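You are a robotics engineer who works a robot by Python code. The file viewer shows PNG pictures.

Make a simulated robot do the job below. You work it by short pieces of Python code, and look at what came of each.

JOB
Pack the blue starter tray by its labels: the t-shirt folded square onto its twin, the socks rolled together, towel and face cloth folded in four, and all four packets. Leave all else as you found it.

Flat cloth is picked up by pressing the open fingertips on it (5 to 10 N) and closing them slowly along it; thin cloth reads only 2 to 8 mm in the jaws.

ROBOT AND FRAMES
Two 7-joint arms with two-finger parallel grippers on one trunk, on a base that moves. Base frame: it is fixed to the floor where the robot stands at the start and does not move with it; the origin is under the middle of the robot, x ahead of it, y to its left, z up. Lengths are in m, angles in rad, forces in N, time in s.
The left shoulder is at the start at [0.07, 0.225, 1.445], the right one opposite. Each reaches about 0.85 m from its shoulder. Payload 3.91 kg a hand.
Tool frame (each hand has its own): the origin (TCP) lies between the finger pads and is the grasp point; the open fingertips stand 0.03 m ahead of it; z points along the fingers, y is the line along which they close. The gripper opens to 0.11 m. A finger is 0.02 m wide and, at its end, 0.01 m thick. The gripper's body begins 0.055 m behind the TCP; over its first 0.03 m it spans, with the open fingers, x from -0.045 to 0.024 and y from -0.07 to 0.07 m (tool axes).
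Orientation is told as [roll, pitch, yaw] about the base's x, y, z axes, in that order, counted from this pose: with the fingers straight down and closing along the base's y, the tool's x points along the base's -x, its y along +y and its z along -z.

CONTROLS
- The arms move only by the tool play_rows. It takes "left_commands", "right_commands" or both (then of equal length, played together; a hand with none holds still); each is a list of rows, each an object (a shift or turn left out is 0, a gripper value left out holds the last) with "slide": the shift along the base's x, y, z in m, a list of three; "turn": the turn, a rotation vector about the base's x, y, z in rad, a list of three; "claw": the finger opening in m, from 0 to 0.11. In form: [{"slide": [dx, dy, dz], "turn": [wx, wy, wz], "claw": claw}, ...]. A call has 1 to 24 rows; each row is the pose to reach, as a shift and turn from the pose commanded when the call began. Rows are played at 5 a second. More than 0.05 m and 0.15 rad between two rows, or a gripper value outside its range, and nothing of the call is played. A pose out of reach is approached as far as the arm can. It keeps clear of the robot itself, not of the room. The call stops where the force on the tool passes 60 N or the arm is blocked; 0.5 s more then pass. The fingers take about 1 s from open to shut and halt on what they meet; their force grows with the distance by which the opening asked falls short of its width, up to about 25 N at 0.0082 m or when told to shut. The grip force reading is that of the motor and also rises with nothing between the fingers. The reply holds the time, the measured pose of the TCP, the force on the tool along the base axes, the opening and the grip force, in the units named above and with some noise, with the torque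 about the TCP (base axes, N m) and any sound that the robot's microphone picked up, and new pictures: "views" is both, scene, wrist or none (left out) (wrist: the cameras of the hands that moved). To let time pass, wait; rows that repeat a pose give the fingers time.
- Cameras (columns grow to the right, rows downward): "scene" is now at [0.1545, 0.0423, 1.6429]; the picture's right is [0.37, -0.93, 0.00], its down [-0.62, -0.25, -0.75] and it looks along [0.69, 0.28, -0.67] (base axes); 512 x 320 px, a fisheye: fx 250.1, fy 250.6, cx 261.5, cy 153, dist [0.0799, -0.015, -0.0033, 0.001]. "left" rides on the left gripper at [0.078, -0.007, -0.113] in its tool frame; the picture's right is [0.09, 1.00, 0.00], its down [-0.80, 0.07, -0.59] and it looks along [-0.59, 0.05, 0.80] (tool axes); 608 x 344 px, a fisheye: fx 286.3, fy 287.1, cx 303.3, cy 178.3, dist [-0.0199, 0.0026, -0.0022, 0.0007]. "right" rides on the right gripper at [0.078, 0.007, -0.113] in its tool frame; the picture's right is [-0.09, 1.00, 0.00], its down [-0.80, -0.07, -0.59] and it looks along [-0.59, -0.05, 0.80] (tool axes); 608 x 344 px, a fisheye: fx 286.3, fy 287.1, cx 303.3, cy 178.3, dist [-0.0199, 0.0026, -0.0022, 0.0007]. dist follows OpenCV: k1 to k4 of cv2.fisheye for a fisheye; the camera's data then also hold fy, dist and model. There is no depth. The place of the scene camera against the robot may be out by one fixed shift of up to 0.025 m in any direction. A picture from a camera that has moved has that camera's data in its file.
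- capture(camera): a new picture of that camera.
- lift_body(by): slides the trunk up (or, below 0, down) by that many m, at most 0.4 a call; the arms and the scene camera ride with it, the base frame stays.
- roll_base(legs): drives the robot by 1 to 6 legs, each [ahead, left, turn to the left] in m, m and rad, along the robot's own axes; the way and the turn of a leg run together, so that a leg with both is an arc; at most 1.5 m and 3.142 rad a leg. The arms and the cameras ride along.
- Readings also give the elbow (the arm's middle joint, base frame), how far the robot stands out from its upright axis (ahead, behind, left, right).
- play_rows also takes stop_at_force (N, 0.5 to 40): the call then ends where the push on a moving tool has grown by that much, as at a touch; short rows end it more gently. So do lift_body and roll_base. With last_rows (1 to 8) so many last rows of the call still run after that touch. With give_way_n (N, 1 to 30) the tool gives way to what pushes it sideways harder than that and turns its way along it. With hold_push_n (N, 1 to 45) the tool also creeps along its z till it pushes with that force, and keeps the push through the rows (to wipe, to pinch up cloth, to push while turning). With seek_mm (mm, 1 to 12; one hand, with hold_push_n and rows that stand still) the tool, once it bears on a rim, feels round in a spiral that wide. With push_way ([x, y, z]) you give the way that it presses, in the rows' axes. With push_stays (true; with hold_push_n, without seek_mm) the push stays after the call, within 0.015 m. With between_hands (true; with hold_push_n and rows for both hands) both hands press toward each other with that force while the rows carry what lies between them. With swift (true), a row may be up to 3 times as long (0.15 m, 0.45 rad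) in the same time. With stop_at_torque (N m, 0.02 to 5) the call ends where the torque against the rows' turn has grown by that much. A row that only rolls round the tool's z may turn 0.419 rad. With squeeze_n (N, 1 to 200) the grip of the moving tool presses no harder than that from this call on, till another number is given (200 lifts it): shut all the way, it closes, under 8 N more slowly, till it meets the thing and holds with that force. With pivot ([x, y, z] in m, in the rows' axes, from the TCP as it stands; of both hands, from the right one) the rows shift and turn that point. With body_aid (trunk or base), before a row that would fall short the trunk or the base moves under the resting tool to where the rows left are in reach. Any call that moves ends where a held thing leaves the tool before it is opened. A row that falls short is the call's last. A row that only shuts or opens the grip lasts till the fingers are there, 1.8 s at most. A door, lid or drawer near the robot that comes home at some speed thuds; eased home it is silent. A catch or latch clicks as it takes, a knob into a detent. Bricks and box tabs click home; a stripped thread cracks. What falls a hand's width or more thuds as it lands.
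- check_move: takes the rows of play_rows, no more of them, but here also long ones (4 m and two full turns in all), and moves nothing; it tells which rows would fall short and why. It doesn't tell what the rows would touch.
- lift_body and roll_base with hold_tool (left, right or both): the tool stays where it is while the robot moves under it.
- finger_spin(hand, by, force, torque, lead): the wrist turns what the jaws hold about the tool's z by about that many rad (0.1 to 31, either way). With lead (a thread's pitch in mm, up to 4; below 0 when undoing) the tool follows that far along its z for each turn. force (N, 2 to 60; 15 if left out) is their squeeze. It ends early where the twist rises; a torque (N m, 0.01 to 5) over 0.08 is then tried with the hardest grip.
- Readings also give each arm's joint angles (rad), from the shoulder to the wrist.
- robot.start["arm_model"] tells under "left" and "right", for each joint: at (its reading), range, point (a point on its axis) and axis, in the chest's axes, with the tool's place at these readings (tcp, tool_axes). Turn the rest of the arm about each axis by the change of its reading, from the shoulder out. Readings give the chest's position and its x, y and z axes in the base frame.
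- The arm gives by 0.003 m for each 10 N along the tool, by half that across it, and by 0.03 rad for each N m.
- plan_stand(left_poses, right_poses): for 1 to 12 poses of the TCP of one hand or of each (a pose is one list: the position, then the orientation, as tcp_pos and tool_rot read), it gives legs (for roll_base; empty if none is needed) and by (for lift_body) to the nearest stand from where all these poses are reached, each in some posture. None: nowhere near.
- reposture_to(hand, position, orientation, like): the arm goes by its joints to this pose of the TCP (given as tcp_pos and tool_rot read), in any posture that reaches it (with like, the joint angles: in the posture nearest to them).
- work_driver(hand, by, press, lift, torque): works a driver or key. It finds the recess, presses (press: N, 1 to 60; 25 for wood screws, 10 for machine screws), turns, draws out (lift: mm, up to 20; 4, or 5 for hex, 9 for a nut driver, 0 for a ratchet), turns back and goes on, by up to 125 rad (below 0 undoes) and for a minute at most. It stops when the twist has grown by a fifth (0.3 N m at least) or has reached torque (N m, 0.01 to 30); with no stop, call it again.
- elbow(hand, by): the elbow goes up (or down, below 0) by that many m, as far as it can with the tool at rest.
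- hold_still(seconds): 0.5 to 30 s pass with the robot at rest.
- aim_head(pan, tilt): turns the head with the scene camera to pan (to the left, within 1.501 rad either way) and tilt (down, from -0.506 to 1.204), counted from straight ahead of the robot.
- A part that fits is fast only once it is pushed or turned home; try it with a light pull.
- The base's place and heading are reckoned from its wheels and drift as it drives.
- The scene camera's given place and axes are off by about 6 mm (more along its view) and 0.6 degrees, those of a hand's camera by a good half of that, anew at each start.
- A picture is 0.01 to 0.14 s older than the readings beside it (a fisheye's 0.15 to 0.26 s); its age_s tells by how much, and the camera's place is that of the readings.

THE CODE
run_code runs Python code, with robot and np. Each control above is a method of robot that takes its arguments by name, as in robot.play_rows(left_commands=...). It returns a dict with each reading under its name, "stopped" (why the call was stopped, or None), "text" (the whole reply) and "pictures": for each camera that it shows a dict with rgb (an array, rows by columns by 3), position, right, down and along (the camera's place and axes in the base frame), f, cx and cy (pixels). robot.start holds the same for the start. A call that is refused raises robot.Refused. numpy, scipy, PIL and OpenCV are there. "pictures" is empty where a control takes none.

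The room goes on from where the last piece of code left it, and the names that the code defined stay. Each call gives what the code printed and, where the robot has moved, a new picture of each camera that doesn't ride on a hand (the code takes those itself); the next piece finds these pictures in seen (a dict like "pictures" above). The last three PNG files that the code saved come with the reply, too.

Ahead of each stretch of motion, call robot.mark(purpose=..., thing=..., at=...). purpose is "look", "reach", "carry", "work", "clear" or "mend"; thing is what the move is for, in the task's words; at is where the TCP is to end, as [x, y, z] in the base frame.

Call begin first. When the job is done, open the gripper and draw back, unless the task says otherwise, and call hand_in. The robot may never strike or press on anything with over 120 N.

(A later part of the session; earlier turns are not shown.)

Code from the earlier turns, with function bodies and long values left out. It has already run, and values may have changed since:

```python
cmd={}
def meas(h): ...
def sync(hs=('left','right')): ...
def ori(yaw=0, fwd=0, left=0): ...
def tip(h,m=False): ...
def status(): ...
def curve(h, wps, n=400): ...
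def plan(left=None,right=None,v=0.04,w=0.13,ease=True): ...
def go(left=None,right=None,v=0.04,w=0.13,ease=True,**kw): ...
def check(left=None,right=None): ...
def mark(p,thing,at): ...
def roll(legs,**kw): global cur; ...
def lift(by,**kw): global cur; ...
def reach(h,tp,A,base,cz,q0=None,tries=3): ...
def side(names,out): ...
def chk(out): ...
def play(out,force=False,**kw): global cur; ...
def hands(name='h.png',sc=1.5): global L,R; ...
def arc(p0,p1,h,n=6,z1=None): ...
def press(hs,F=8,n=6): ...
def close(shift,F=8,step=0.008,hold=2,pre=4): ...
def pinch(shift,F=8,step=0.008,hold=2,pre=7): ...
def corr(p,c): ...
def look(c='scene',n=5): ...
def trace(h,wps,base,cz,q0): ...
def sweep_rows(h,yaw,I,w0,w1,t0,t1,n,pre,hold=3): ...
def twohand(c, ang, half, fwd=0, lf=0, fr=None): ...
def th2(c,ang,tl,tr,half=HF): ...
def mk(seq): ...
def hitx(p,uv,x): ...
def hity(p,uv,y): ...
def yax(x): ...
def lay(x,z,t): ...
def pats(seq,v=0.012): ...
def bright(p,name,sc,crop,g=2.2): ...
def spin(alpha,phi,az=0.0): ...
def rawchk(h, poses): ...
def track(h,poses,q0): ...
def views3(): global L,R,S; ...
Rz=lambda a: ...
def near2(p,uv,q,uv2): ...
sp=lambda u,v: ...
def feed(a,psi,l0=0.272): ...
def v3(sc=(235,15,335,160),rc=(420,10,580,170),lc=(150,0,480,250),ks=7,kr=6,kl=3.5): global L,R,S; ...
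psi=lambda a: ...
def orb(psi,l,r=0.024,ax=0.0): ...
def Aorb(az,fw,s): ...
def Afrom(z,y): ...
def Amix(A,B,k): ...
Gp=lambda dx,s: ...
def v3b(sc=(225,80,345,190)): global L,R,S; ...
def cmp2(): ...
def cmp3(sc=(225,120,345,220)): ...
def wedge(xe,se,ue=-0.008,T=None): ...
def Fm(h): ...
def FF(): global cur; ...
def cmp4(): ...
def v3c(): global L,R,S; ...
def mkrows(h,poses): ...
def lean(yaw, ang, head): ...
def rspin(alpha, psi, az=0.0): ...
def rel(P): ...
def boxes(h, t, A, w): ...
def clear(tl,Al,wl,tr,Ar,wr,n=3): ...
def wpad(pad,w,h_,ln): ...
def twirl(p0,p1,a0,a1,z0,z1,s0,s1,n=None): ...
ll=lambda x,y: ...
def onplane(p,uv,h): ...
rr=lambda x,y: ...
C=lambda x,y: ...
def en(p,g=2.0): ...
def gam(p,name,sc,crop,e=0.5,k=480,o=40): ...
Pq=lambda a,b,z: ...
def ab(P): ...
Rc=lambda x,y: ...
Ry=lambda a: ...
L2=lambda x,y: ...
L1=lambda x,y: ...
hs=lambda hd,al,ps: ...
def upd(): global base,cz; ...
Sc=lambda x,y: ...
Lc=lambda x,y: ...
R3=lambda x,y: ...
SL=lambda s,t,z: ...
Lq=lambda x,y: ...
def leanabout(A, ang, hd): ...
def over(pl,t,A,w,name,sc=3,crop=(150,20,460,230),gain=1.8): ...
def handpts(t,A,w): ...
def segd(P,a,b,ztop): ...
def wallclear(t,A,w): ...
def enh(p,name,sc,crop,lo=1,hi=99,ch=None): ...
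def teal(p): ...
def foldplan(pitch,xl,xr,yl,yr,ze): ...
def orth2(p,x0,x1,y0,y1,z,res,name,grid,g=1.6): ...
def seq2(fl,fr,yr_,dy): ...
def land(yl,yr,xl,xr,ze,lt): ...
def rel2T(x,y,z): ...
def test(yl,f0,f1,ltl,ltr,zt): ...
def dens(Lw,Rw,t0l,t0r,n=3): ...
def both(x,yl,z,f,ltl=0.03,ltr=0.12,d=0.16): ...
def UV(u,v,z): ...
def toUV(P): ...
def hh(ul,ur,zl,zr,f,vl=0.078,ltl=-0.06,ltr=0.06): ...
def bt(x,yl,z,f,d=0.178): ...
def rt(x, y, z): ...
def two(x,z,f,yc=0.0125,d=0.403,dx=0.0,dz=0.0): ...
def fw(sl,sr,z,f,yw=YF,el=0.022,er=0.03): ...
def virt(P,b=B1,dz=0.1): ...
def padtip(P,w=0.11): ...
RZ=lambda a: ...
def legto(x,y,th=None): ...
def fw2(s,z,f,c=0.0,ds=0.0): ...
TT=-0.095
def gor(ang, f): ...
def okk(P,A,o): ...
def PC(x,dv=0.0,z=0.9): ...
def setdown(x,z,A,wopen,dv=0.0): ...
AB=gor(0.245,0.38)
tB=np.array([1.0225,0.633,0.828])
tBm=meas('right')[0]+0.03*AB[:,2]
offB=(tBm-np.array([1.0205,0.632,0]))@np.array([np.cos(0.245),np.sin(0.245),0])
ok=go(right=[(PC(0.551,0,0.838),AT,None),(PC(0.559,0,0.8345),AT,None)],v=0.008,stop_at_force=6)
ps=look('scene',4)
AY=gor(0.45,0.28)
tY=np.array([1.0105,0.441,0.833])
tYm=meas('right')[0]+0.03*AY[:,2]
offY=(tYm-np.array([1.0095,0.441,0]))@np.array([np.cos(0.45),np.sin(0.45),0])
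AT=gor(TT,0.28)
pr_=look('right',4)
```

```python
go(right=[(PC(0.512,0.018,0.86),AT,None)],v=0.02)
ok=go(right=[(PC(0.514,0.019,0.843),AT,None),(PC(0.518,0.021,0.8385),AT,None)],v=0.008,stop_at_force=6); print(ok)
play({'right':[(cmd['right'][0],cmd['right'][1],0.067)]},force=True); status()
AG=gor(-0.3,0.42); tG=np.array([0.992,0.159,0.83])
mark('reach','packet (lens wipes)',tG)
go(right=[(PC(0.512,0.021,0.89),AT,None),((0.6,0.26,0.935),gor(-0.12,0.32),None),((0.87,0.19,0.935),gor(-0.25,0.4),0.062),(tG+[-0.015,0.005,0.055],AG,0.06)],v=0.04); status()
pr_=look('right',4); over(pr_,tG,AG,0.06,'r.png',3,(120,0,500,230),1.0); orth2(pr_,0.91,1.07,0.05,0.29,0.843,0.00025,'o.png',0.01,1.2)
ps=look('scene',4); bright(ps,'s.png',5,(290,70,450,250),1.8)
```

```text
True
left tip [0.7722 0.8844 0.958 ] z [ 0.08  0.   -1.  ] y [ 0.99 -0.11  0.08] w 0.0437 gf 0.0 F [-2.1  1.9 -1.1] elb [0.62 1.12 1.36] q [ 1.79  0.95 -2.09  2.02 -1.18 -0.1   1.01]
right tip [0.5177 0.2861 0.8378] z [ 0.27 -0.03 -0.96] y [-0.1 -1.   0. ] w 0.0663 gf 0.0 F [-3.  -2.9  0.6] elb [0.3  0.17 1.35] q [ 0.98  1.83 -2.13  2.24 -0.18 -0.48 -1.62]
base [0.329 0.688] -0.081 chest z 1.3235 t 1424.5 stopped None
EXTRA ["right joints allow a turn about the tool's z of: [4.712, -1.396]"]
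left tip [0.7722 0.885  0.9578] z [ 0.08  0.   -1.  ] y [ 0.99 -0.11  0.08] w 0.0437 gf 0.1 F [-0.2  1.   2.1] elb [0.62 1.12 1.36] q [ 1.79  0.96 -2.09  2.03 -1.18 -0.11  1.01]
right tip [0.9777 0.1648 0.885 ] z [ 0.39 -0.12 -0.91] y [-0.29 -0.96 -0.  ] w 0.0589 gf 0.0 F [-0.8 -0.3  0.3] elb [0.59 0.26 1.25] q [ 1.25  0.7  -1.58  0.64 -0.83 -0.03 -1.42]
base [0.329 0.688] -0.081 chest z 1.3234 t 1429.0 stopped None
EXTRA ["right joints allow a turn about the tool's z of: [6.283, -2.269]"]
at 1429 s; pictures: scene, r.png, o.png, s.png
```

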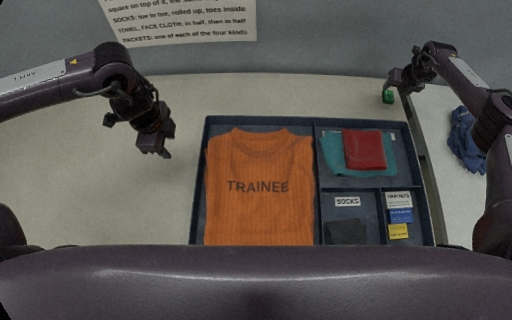

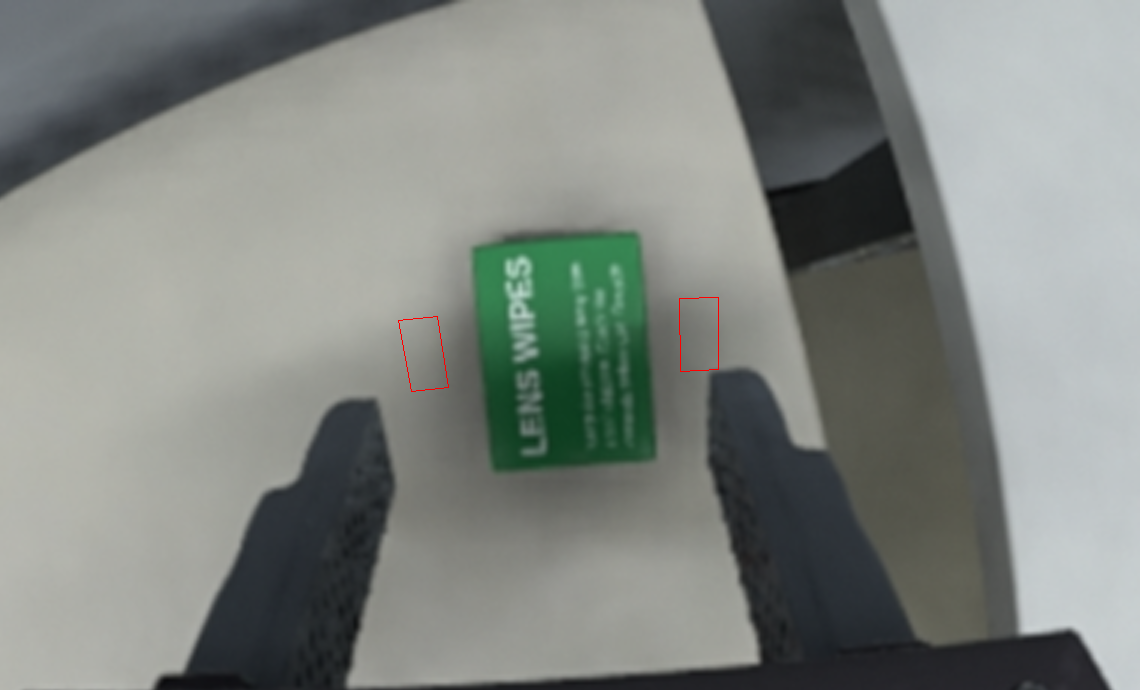

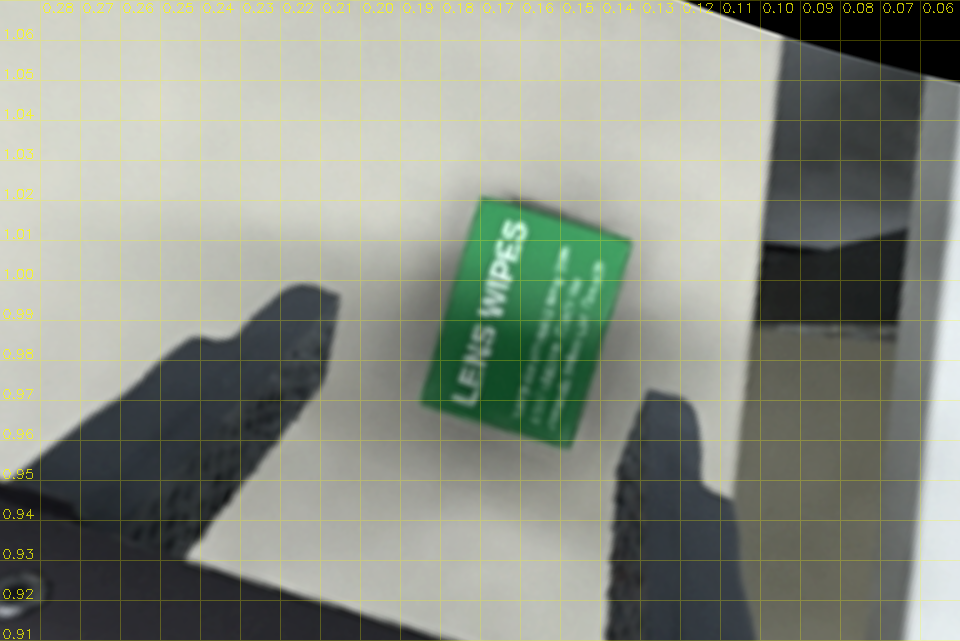

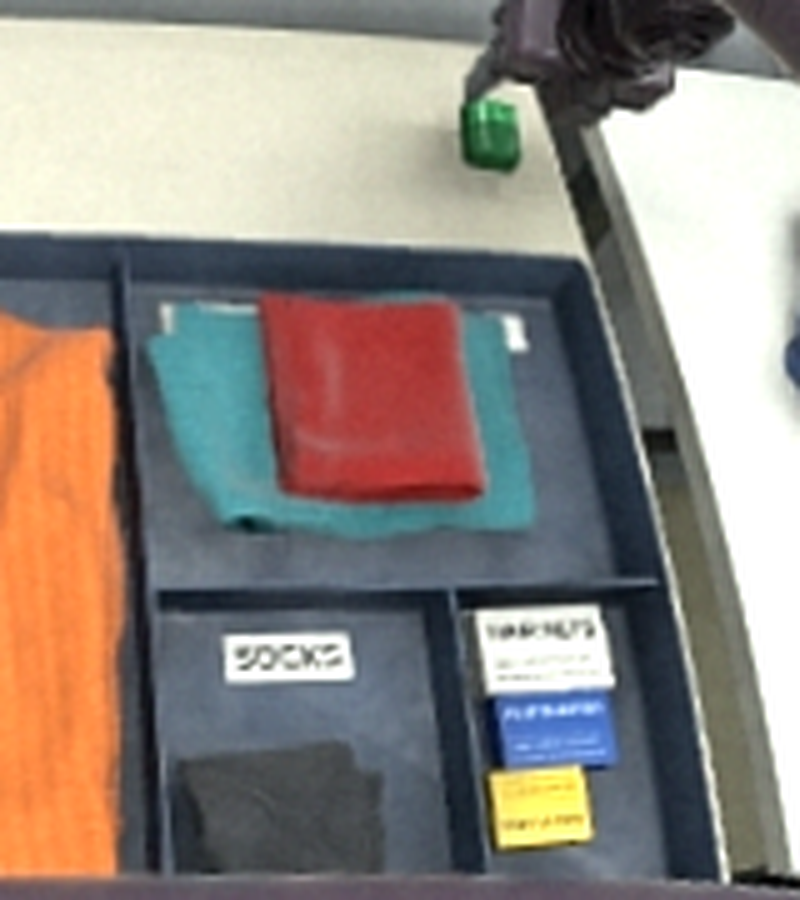

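```python
AG=gor(-0.285,0.42); gdir=np.array([np.cos(-0.285),np.sin(-0.285),0]); Gc=np.array([0.9895,0.159,0])
tG=Gc+0.005*gdir+[0,0,0.8325]
go(right=[(tG,AG,0.058)],v=0.025)
play({'right':[(cmd['right'][0],AG,0.0)]},force=True,squeeze_n=4); status(); tGm=meas('right')[0]+0.03*AG[:,2]
offG=(tGm-Gc)@gdir; print(offG,tGm)
mark('carry','packet (lens wipes)',(0.473,0.245,0.838))
AT=gor(TT,0.42)
go(right=[(tG+[-0.01,0.003,0.05],AG,None),((0.88,0.18,0.93),gor(-0.23,0.42),None),((0.6,0.235,0.93),gor(-0.12,0.42),None),((0.475,0.246,0.898),AT,None)],v=0.04); status()
pr_=look('right',4); bright(pr_,'r.png',2,None,1.2); orth2(pr_,0.38,0.58,0.15,0.37,0.85,0.00025,'o.png',0.01,1.8); orth2(pr_,0.38,0.58,0.15,0.37,0.8255,0.00025,'o2.png',0.01,1.8)
```

```text
left tip [0.7725 0.8853 0.9577] z [ 0.08  0.   -1.  ] y [ 0.99 -0.11  0.08] w 0.0437 gf 0.1 F [-0.2  1.7  1.9] elb [0.62 1.12 1.36] q [ 1.79  0.96 -2.09  2.04 -1.18 -0.11  1.01]
right tip [0.9953 0.1574 0.8312] z [ 0.39 -0.12 -0.91] y [-0.28 -0.96  0.  ] w 0.0394 gf 5.8 F [-2.5 -1.7  1.8] elb [0.63 0.34 1.2 ] q [ 1.18  0.37 -2.56  0.15 -0.28  0.6  -0.65]
base [0.329 0.688] -0.081 chest z 1.323 t 1433.0 stopped None
EXTRA ["right joints allow a turn about the tool's z of: [3.665, -2.269]"]
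0.006091663268903025 [0.9954 0.1574 0.8312]
left tip [0.7724 0.8849 0.9578] z [ 0.08  0.   -1.  ] y [ 0.99 -0.11  0.08] w 0.0437 gf 0.1 F [-1.4  1.1  0.7] elb [0.62 1.12 1.35] q [ 1.79  0.95 -2.09  2.02 -1.18 -0.1   1.01]
right tip [0.4756 0.246  0.8971] z [ 0.41 -0.03 -0.91] y [-0.09 -1.   -0.  ] w 0.0394 gf 5.3 F [-0.8  0.2  0.5] elb [0.18 0.24 1.39] q [ 1.14  2.33 -2.25  2.33 -0.18 -0.21 -1.98]
base [0.329 0.688] -0.081 chest z 1.3227 t 1437.5 stopped None
EXTRA ["right joints allow a turn about the tool's z of: [5.061, -1.047]"]
at 1437 s; pictures: scene, r.png, o.png, o2.png
```

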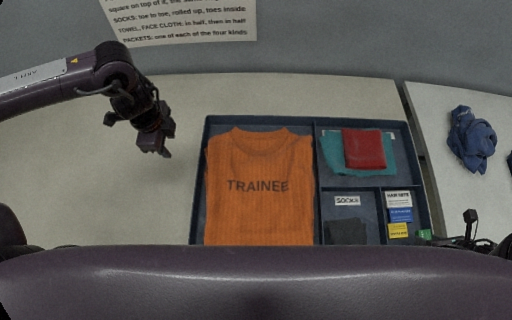

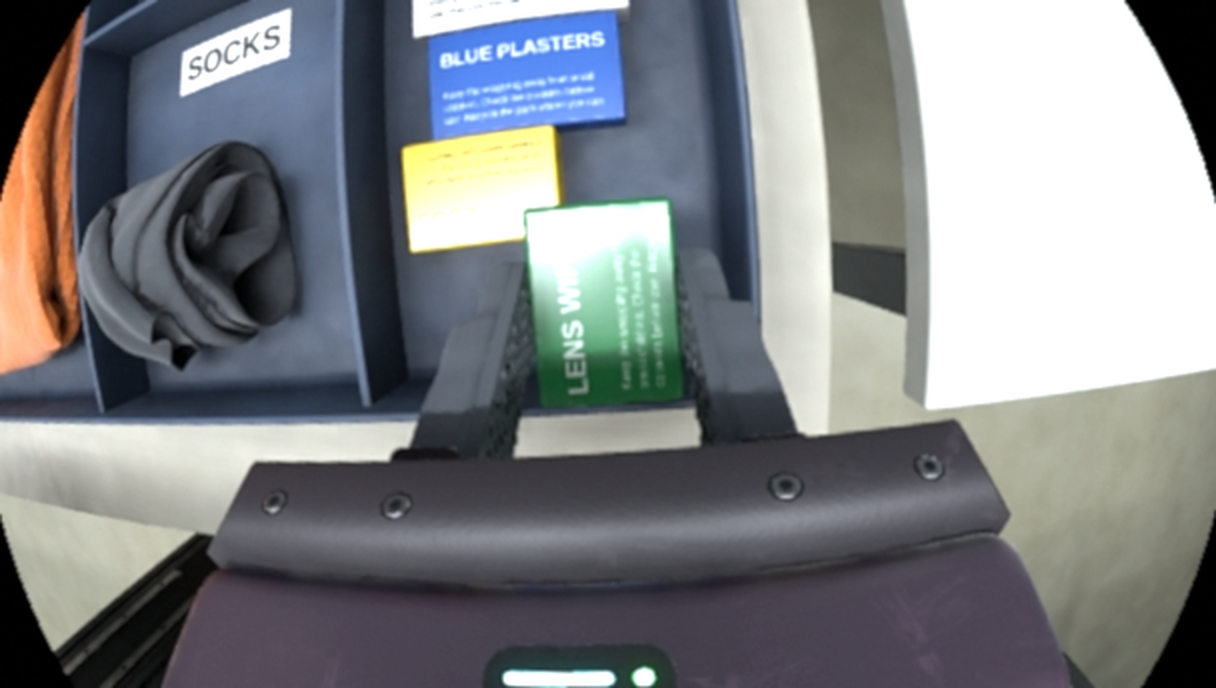

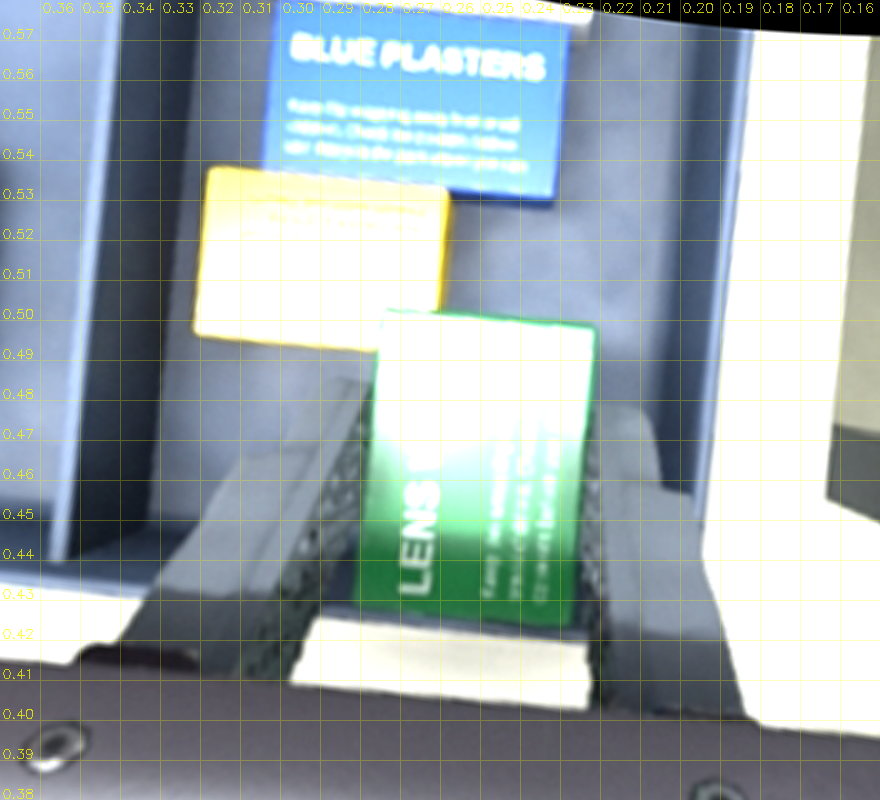

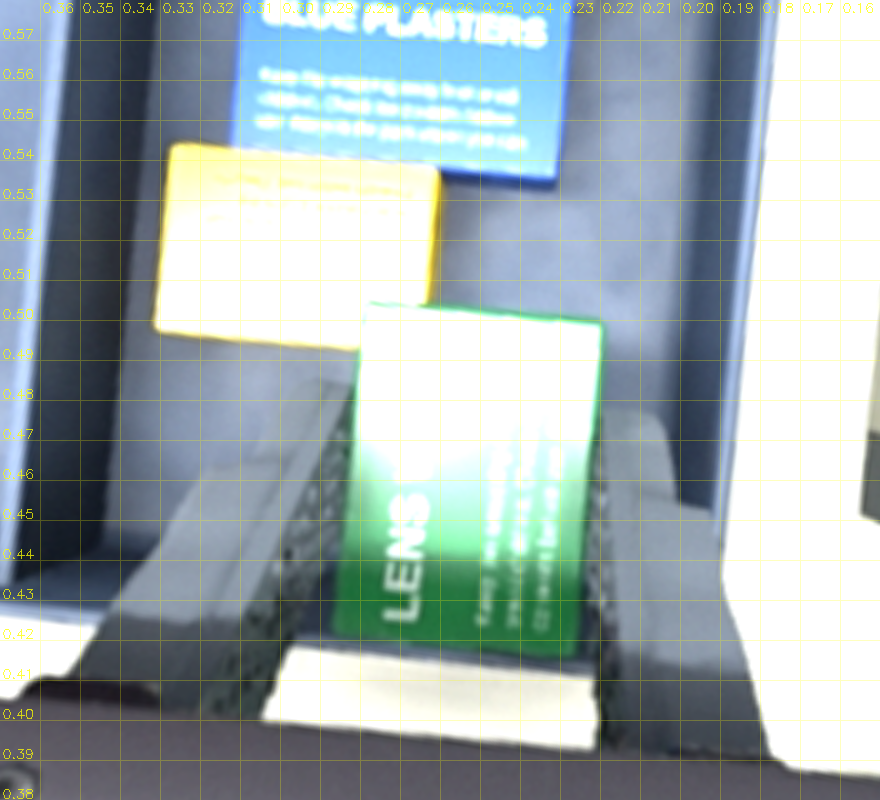

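```python
go(right=[((0.4745,0.238,0.872),AT,None)],v=0.02)
ok=go(right=[((0.4745,0.238,0.854),AT,None),((0.475,0.251,0.85),AT,None),((0.475,0.2505,0.8385),AT,None)],v=0.007,stop_at_force=6); print(ok); status()
pr_=look('right',3); bright(pr_,'r.png',3,(120,0,500,230),1.3)
```

```text
True
left tip [0.7724 0.8848 0.9578] z [ 0.08  0.   -1.  ] y [ 0.99 -0.11  0.08] w 0.0437 gf 0.1 F [-2.6  0.7 -0.1] elb [0.62 1.12 1.36] q [ 1.79  0.95 -2.09  2.02 -1.17 -0.1   1.01]
right tip [0.4752 0.2507 0.8381] z [ 0.41 -0.04 -0.91] y [-0.09 -1.   -0.  ] w 0.0394 gf 5.3 F [-2.3 -1.1  1.3] elb [0.26 0.18 1.37] q [ 1.    1.97 -2.38  2.18  0.19 -0.26 -1.91]
base [0.329 0.688] -0.081 chest z 1.3236 t 1440.9 stopped None
EXTRA ["right joints allow a turn about the tool's z of: [5.236, -1.222]"]
at 1441 s; pictures: scene, r.png
```

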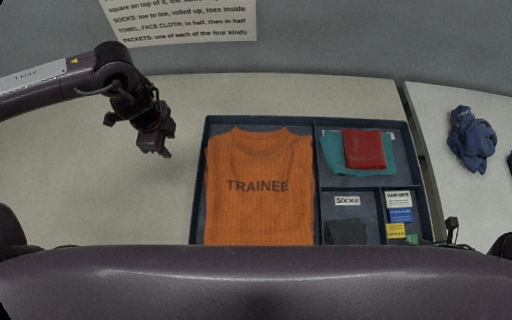

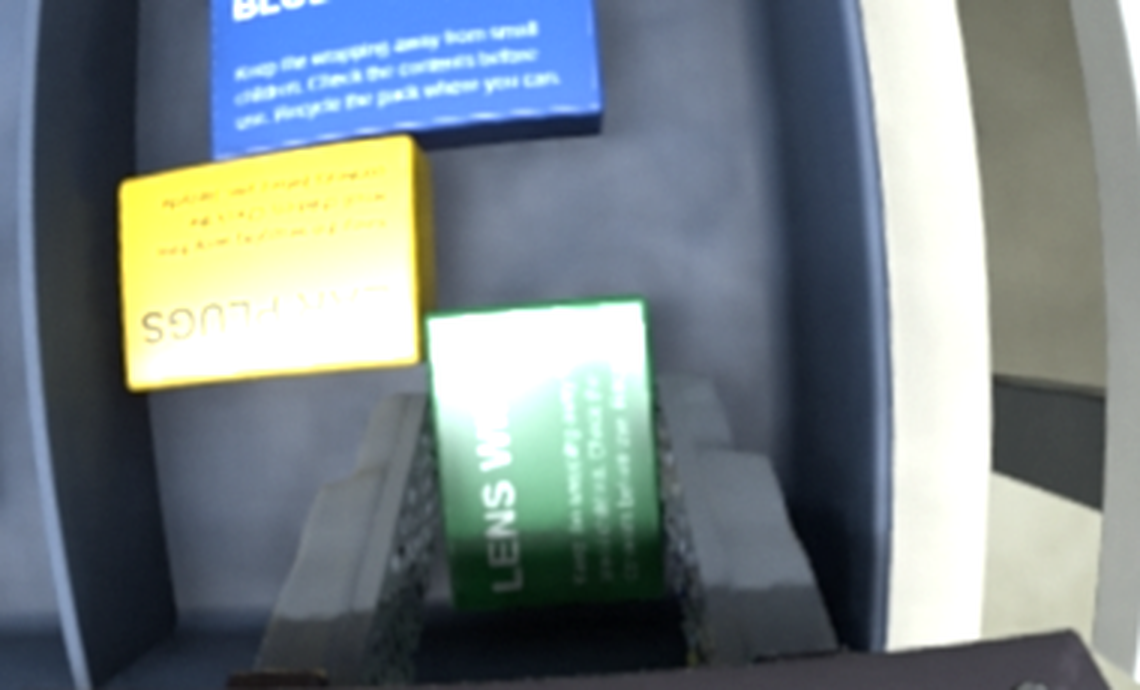

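```python
play({'right':[(cmd['right'][0],cmd['right'][1],0.047)]},force=True)
mark('clear','packet (lens wipes)',(0.62,0.2,1.03))
pl=plan(right=[((0.472,0.251,0.885),AT,None),((0.53,0.235,0.96),gor(TT,0.38),0.06),((0.62,0.2,1.03),gor(TT,0.35),0.08)],v=0.035); t=chk(pl); print(t)
if 'every row' in t: play(pl,force=True)
status()
pr_=look('right',4); ps=look('scene',6); pl_=look('left',4)
bright(pr_,'r.png',2,None,1.3); bright(ps,'s.png',4,(180,90,450,250),1.8); bright(pl_,'l.png',2,None,1.2)
```

```text
every row is in reach
left tip [0.7721 0.8848 0.9578] z [ 0.08  0.   -1.  ] y [ 0.99 -0.11  0.08] w 0.0437 gf 0.0 F [-1.9  2.2  0.5] elb [0.62 1.12 1.35] q [ 1.79  0.95 -2.09  2.03 -1.18 -0.1   1.01]
right tip [0.6209 0.2012 1.0295] z [ 0.34 -0.03 -0.94] y [-0.09 -1.   -0.  ] w 0.0803 gf 0.0 F [-2.3 -0.6  0.4] elb [0.25 0.2  1.42] q [ 0.86  2.12 -1.2   2.28 -0.81  0.01 -1.29]
base [0.329 0.688] -0.081 chest z 1.3231 t 1443.9 stopped None
EXTRA ["right joints allow a turn about the tool's z of: [4.363, -1.745]"]
at 1444 s; pictures: scene, r.png, s.png, l.png
```

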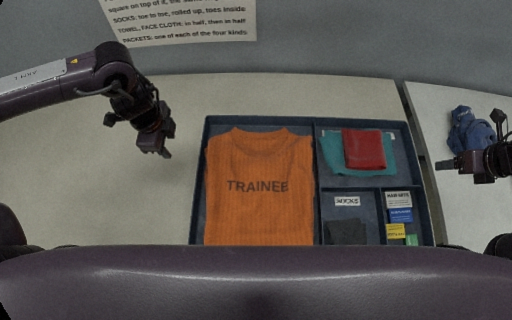

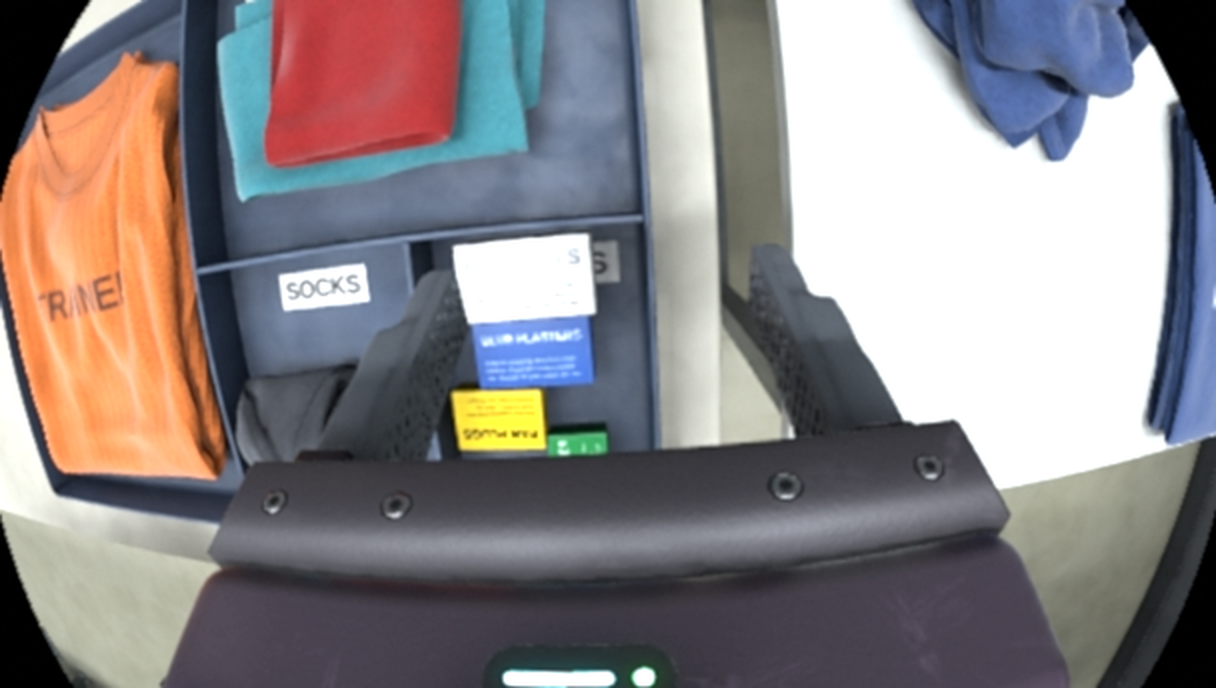

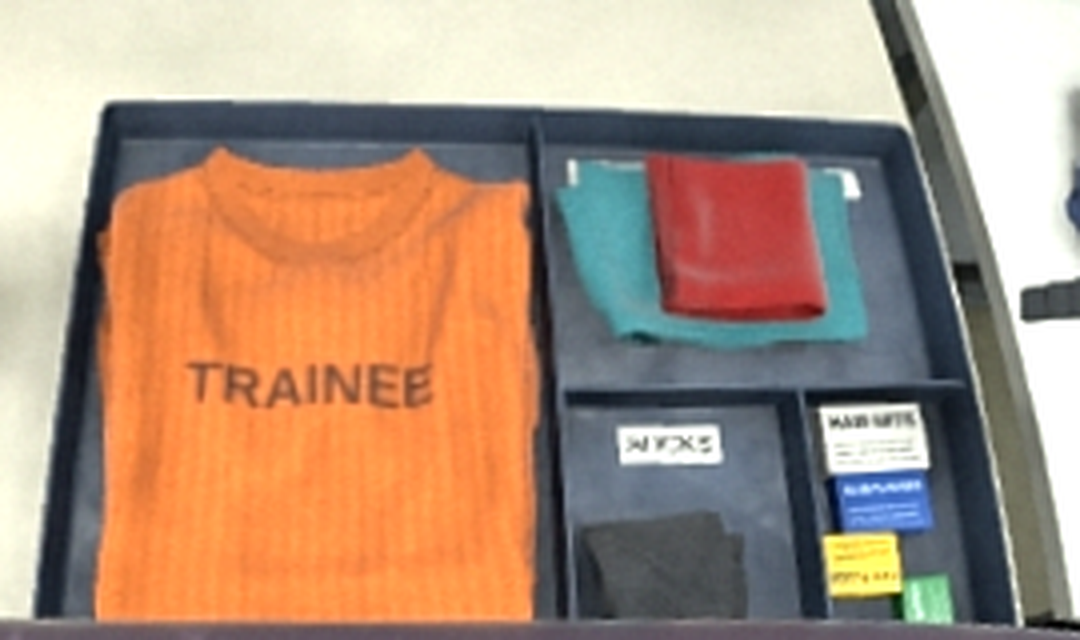

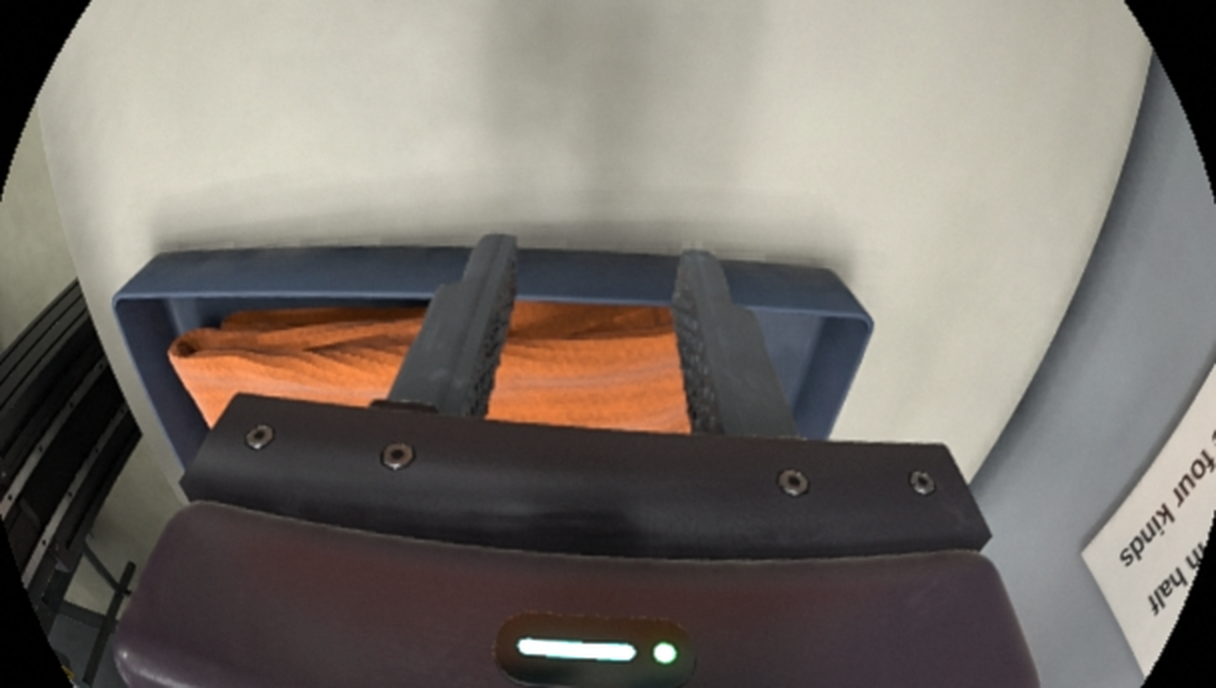

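```python
mark('clear','starter tray',(0.47,0.21,1.11))
lift(0.08); roll([[-0.15,0,0]]); upd(); status()
ps=look('scene',8); bright(ps,'s.png',4,(180,85,430,250),1.8); orth2(ps,0.38,0.98,0.1,0.92,0.845,0.0008,'o.png',0.05,1.8)
pl_=look('left',2); bright(pl_,'l.png',2,None,1.2)
```

```text
left tip [0.6203 0.8974 1.0386] z [ 0.08  0.   -1.  ] y [ 0.99 -0.11  0.08] w 0.0437 gf 0.0 F [0.1 0.9 0.9] elb [0.47 1.13 1.43] q [ 1.78  0.95 -2.08  2.02 -1.18 -0.11  1.01]
right tip [0.4684 0.2135 1.1096] z [ 0.34 -0.03 -0.94] y [-0.09 -1.   -0.  ] w 0.0803 gf 0.0 F [-1.7 -1.4  0.4] elb [0.1  0.21 1.5 ] q [ 0.86  2.12 -1.2   2.28 -0.81  0.01 -1.29]
base [0.176 0.699] -0.084 chest z 1.4028 t 1447.3 stopped None
at 1447 s; pictures: scene, s.png, o.png, l.png
```

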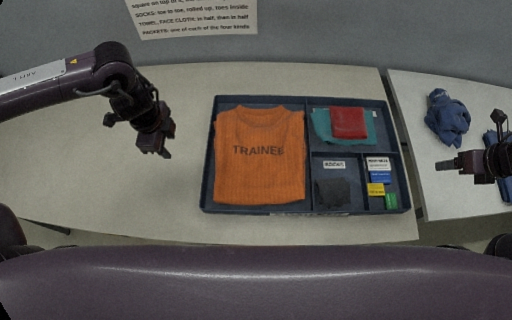

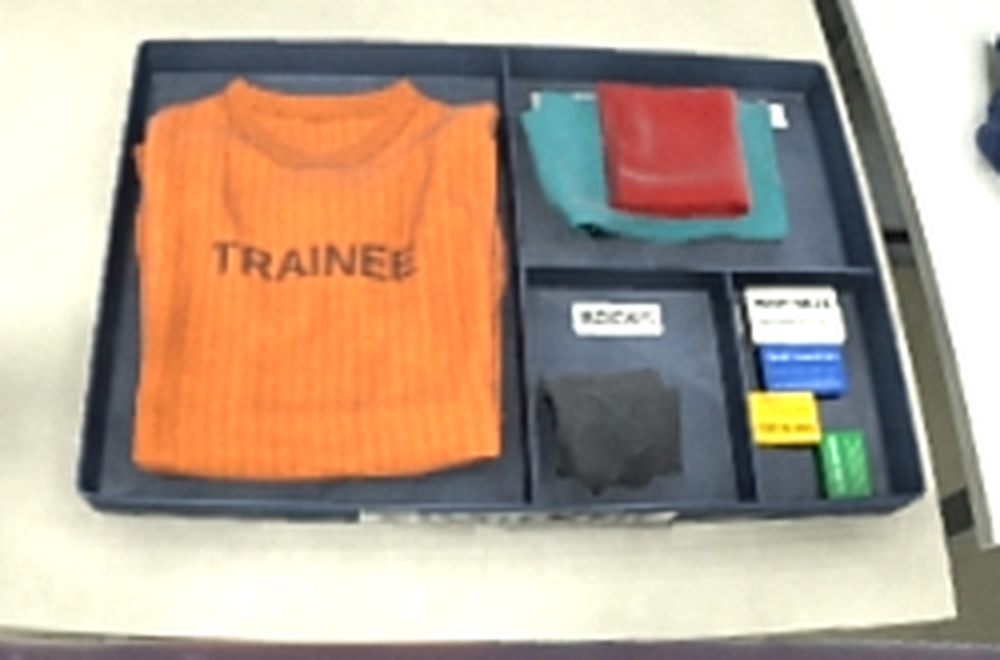

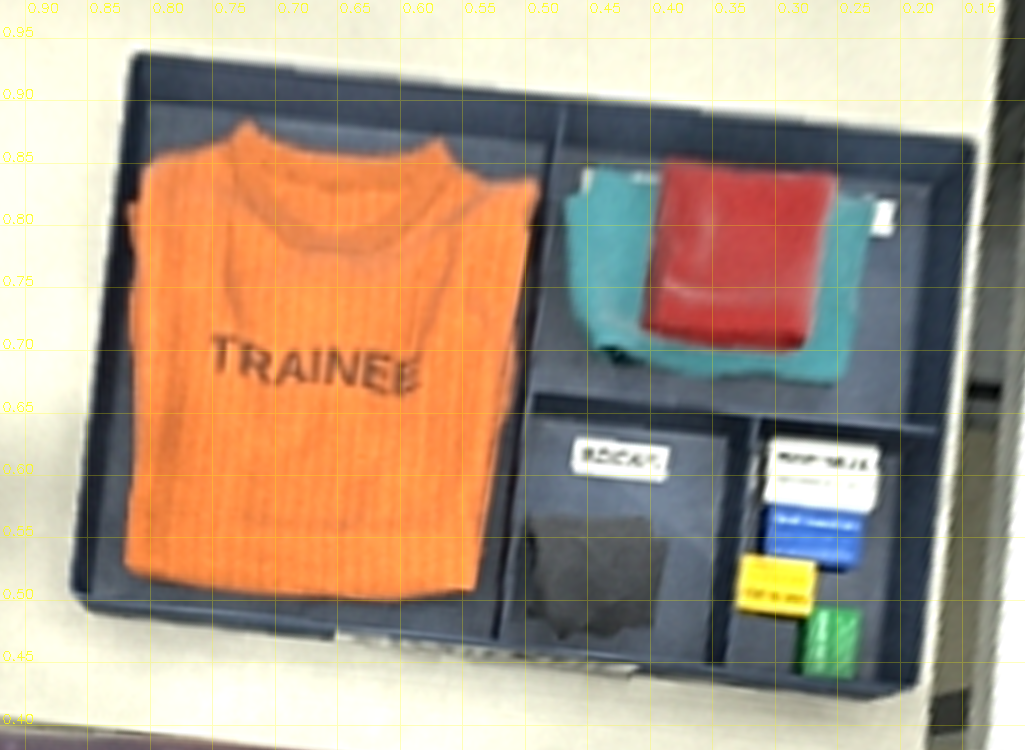

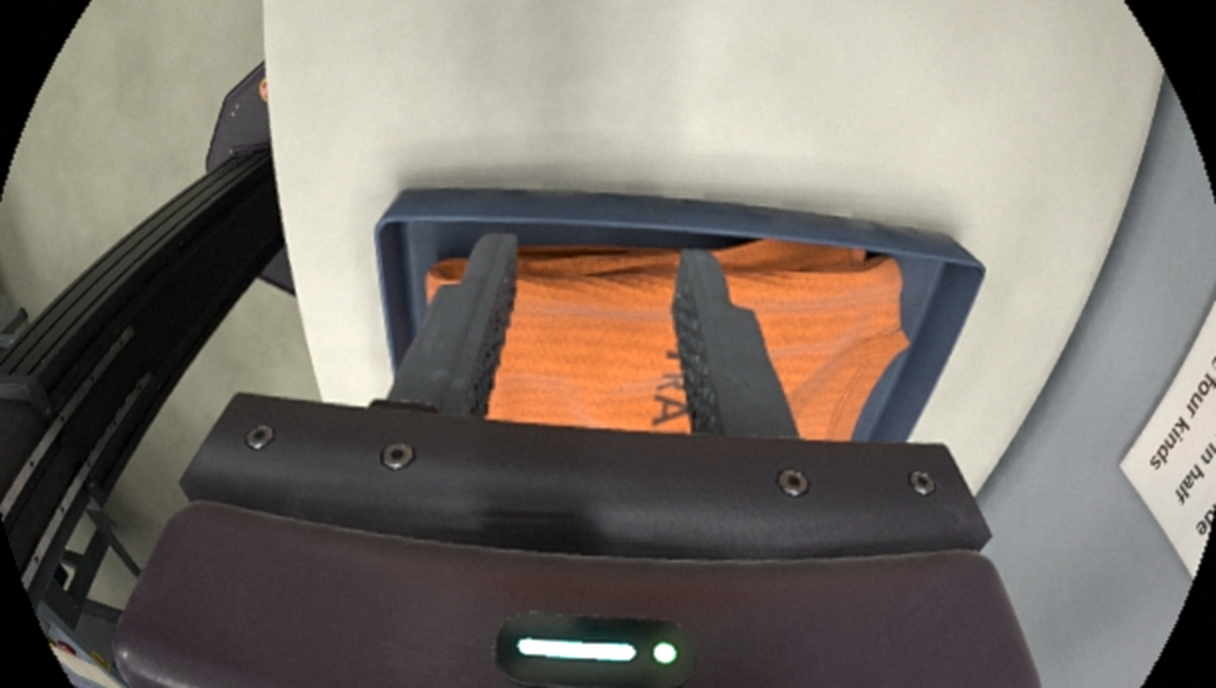

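Request:
hand_in()

```text
Handed in.
```

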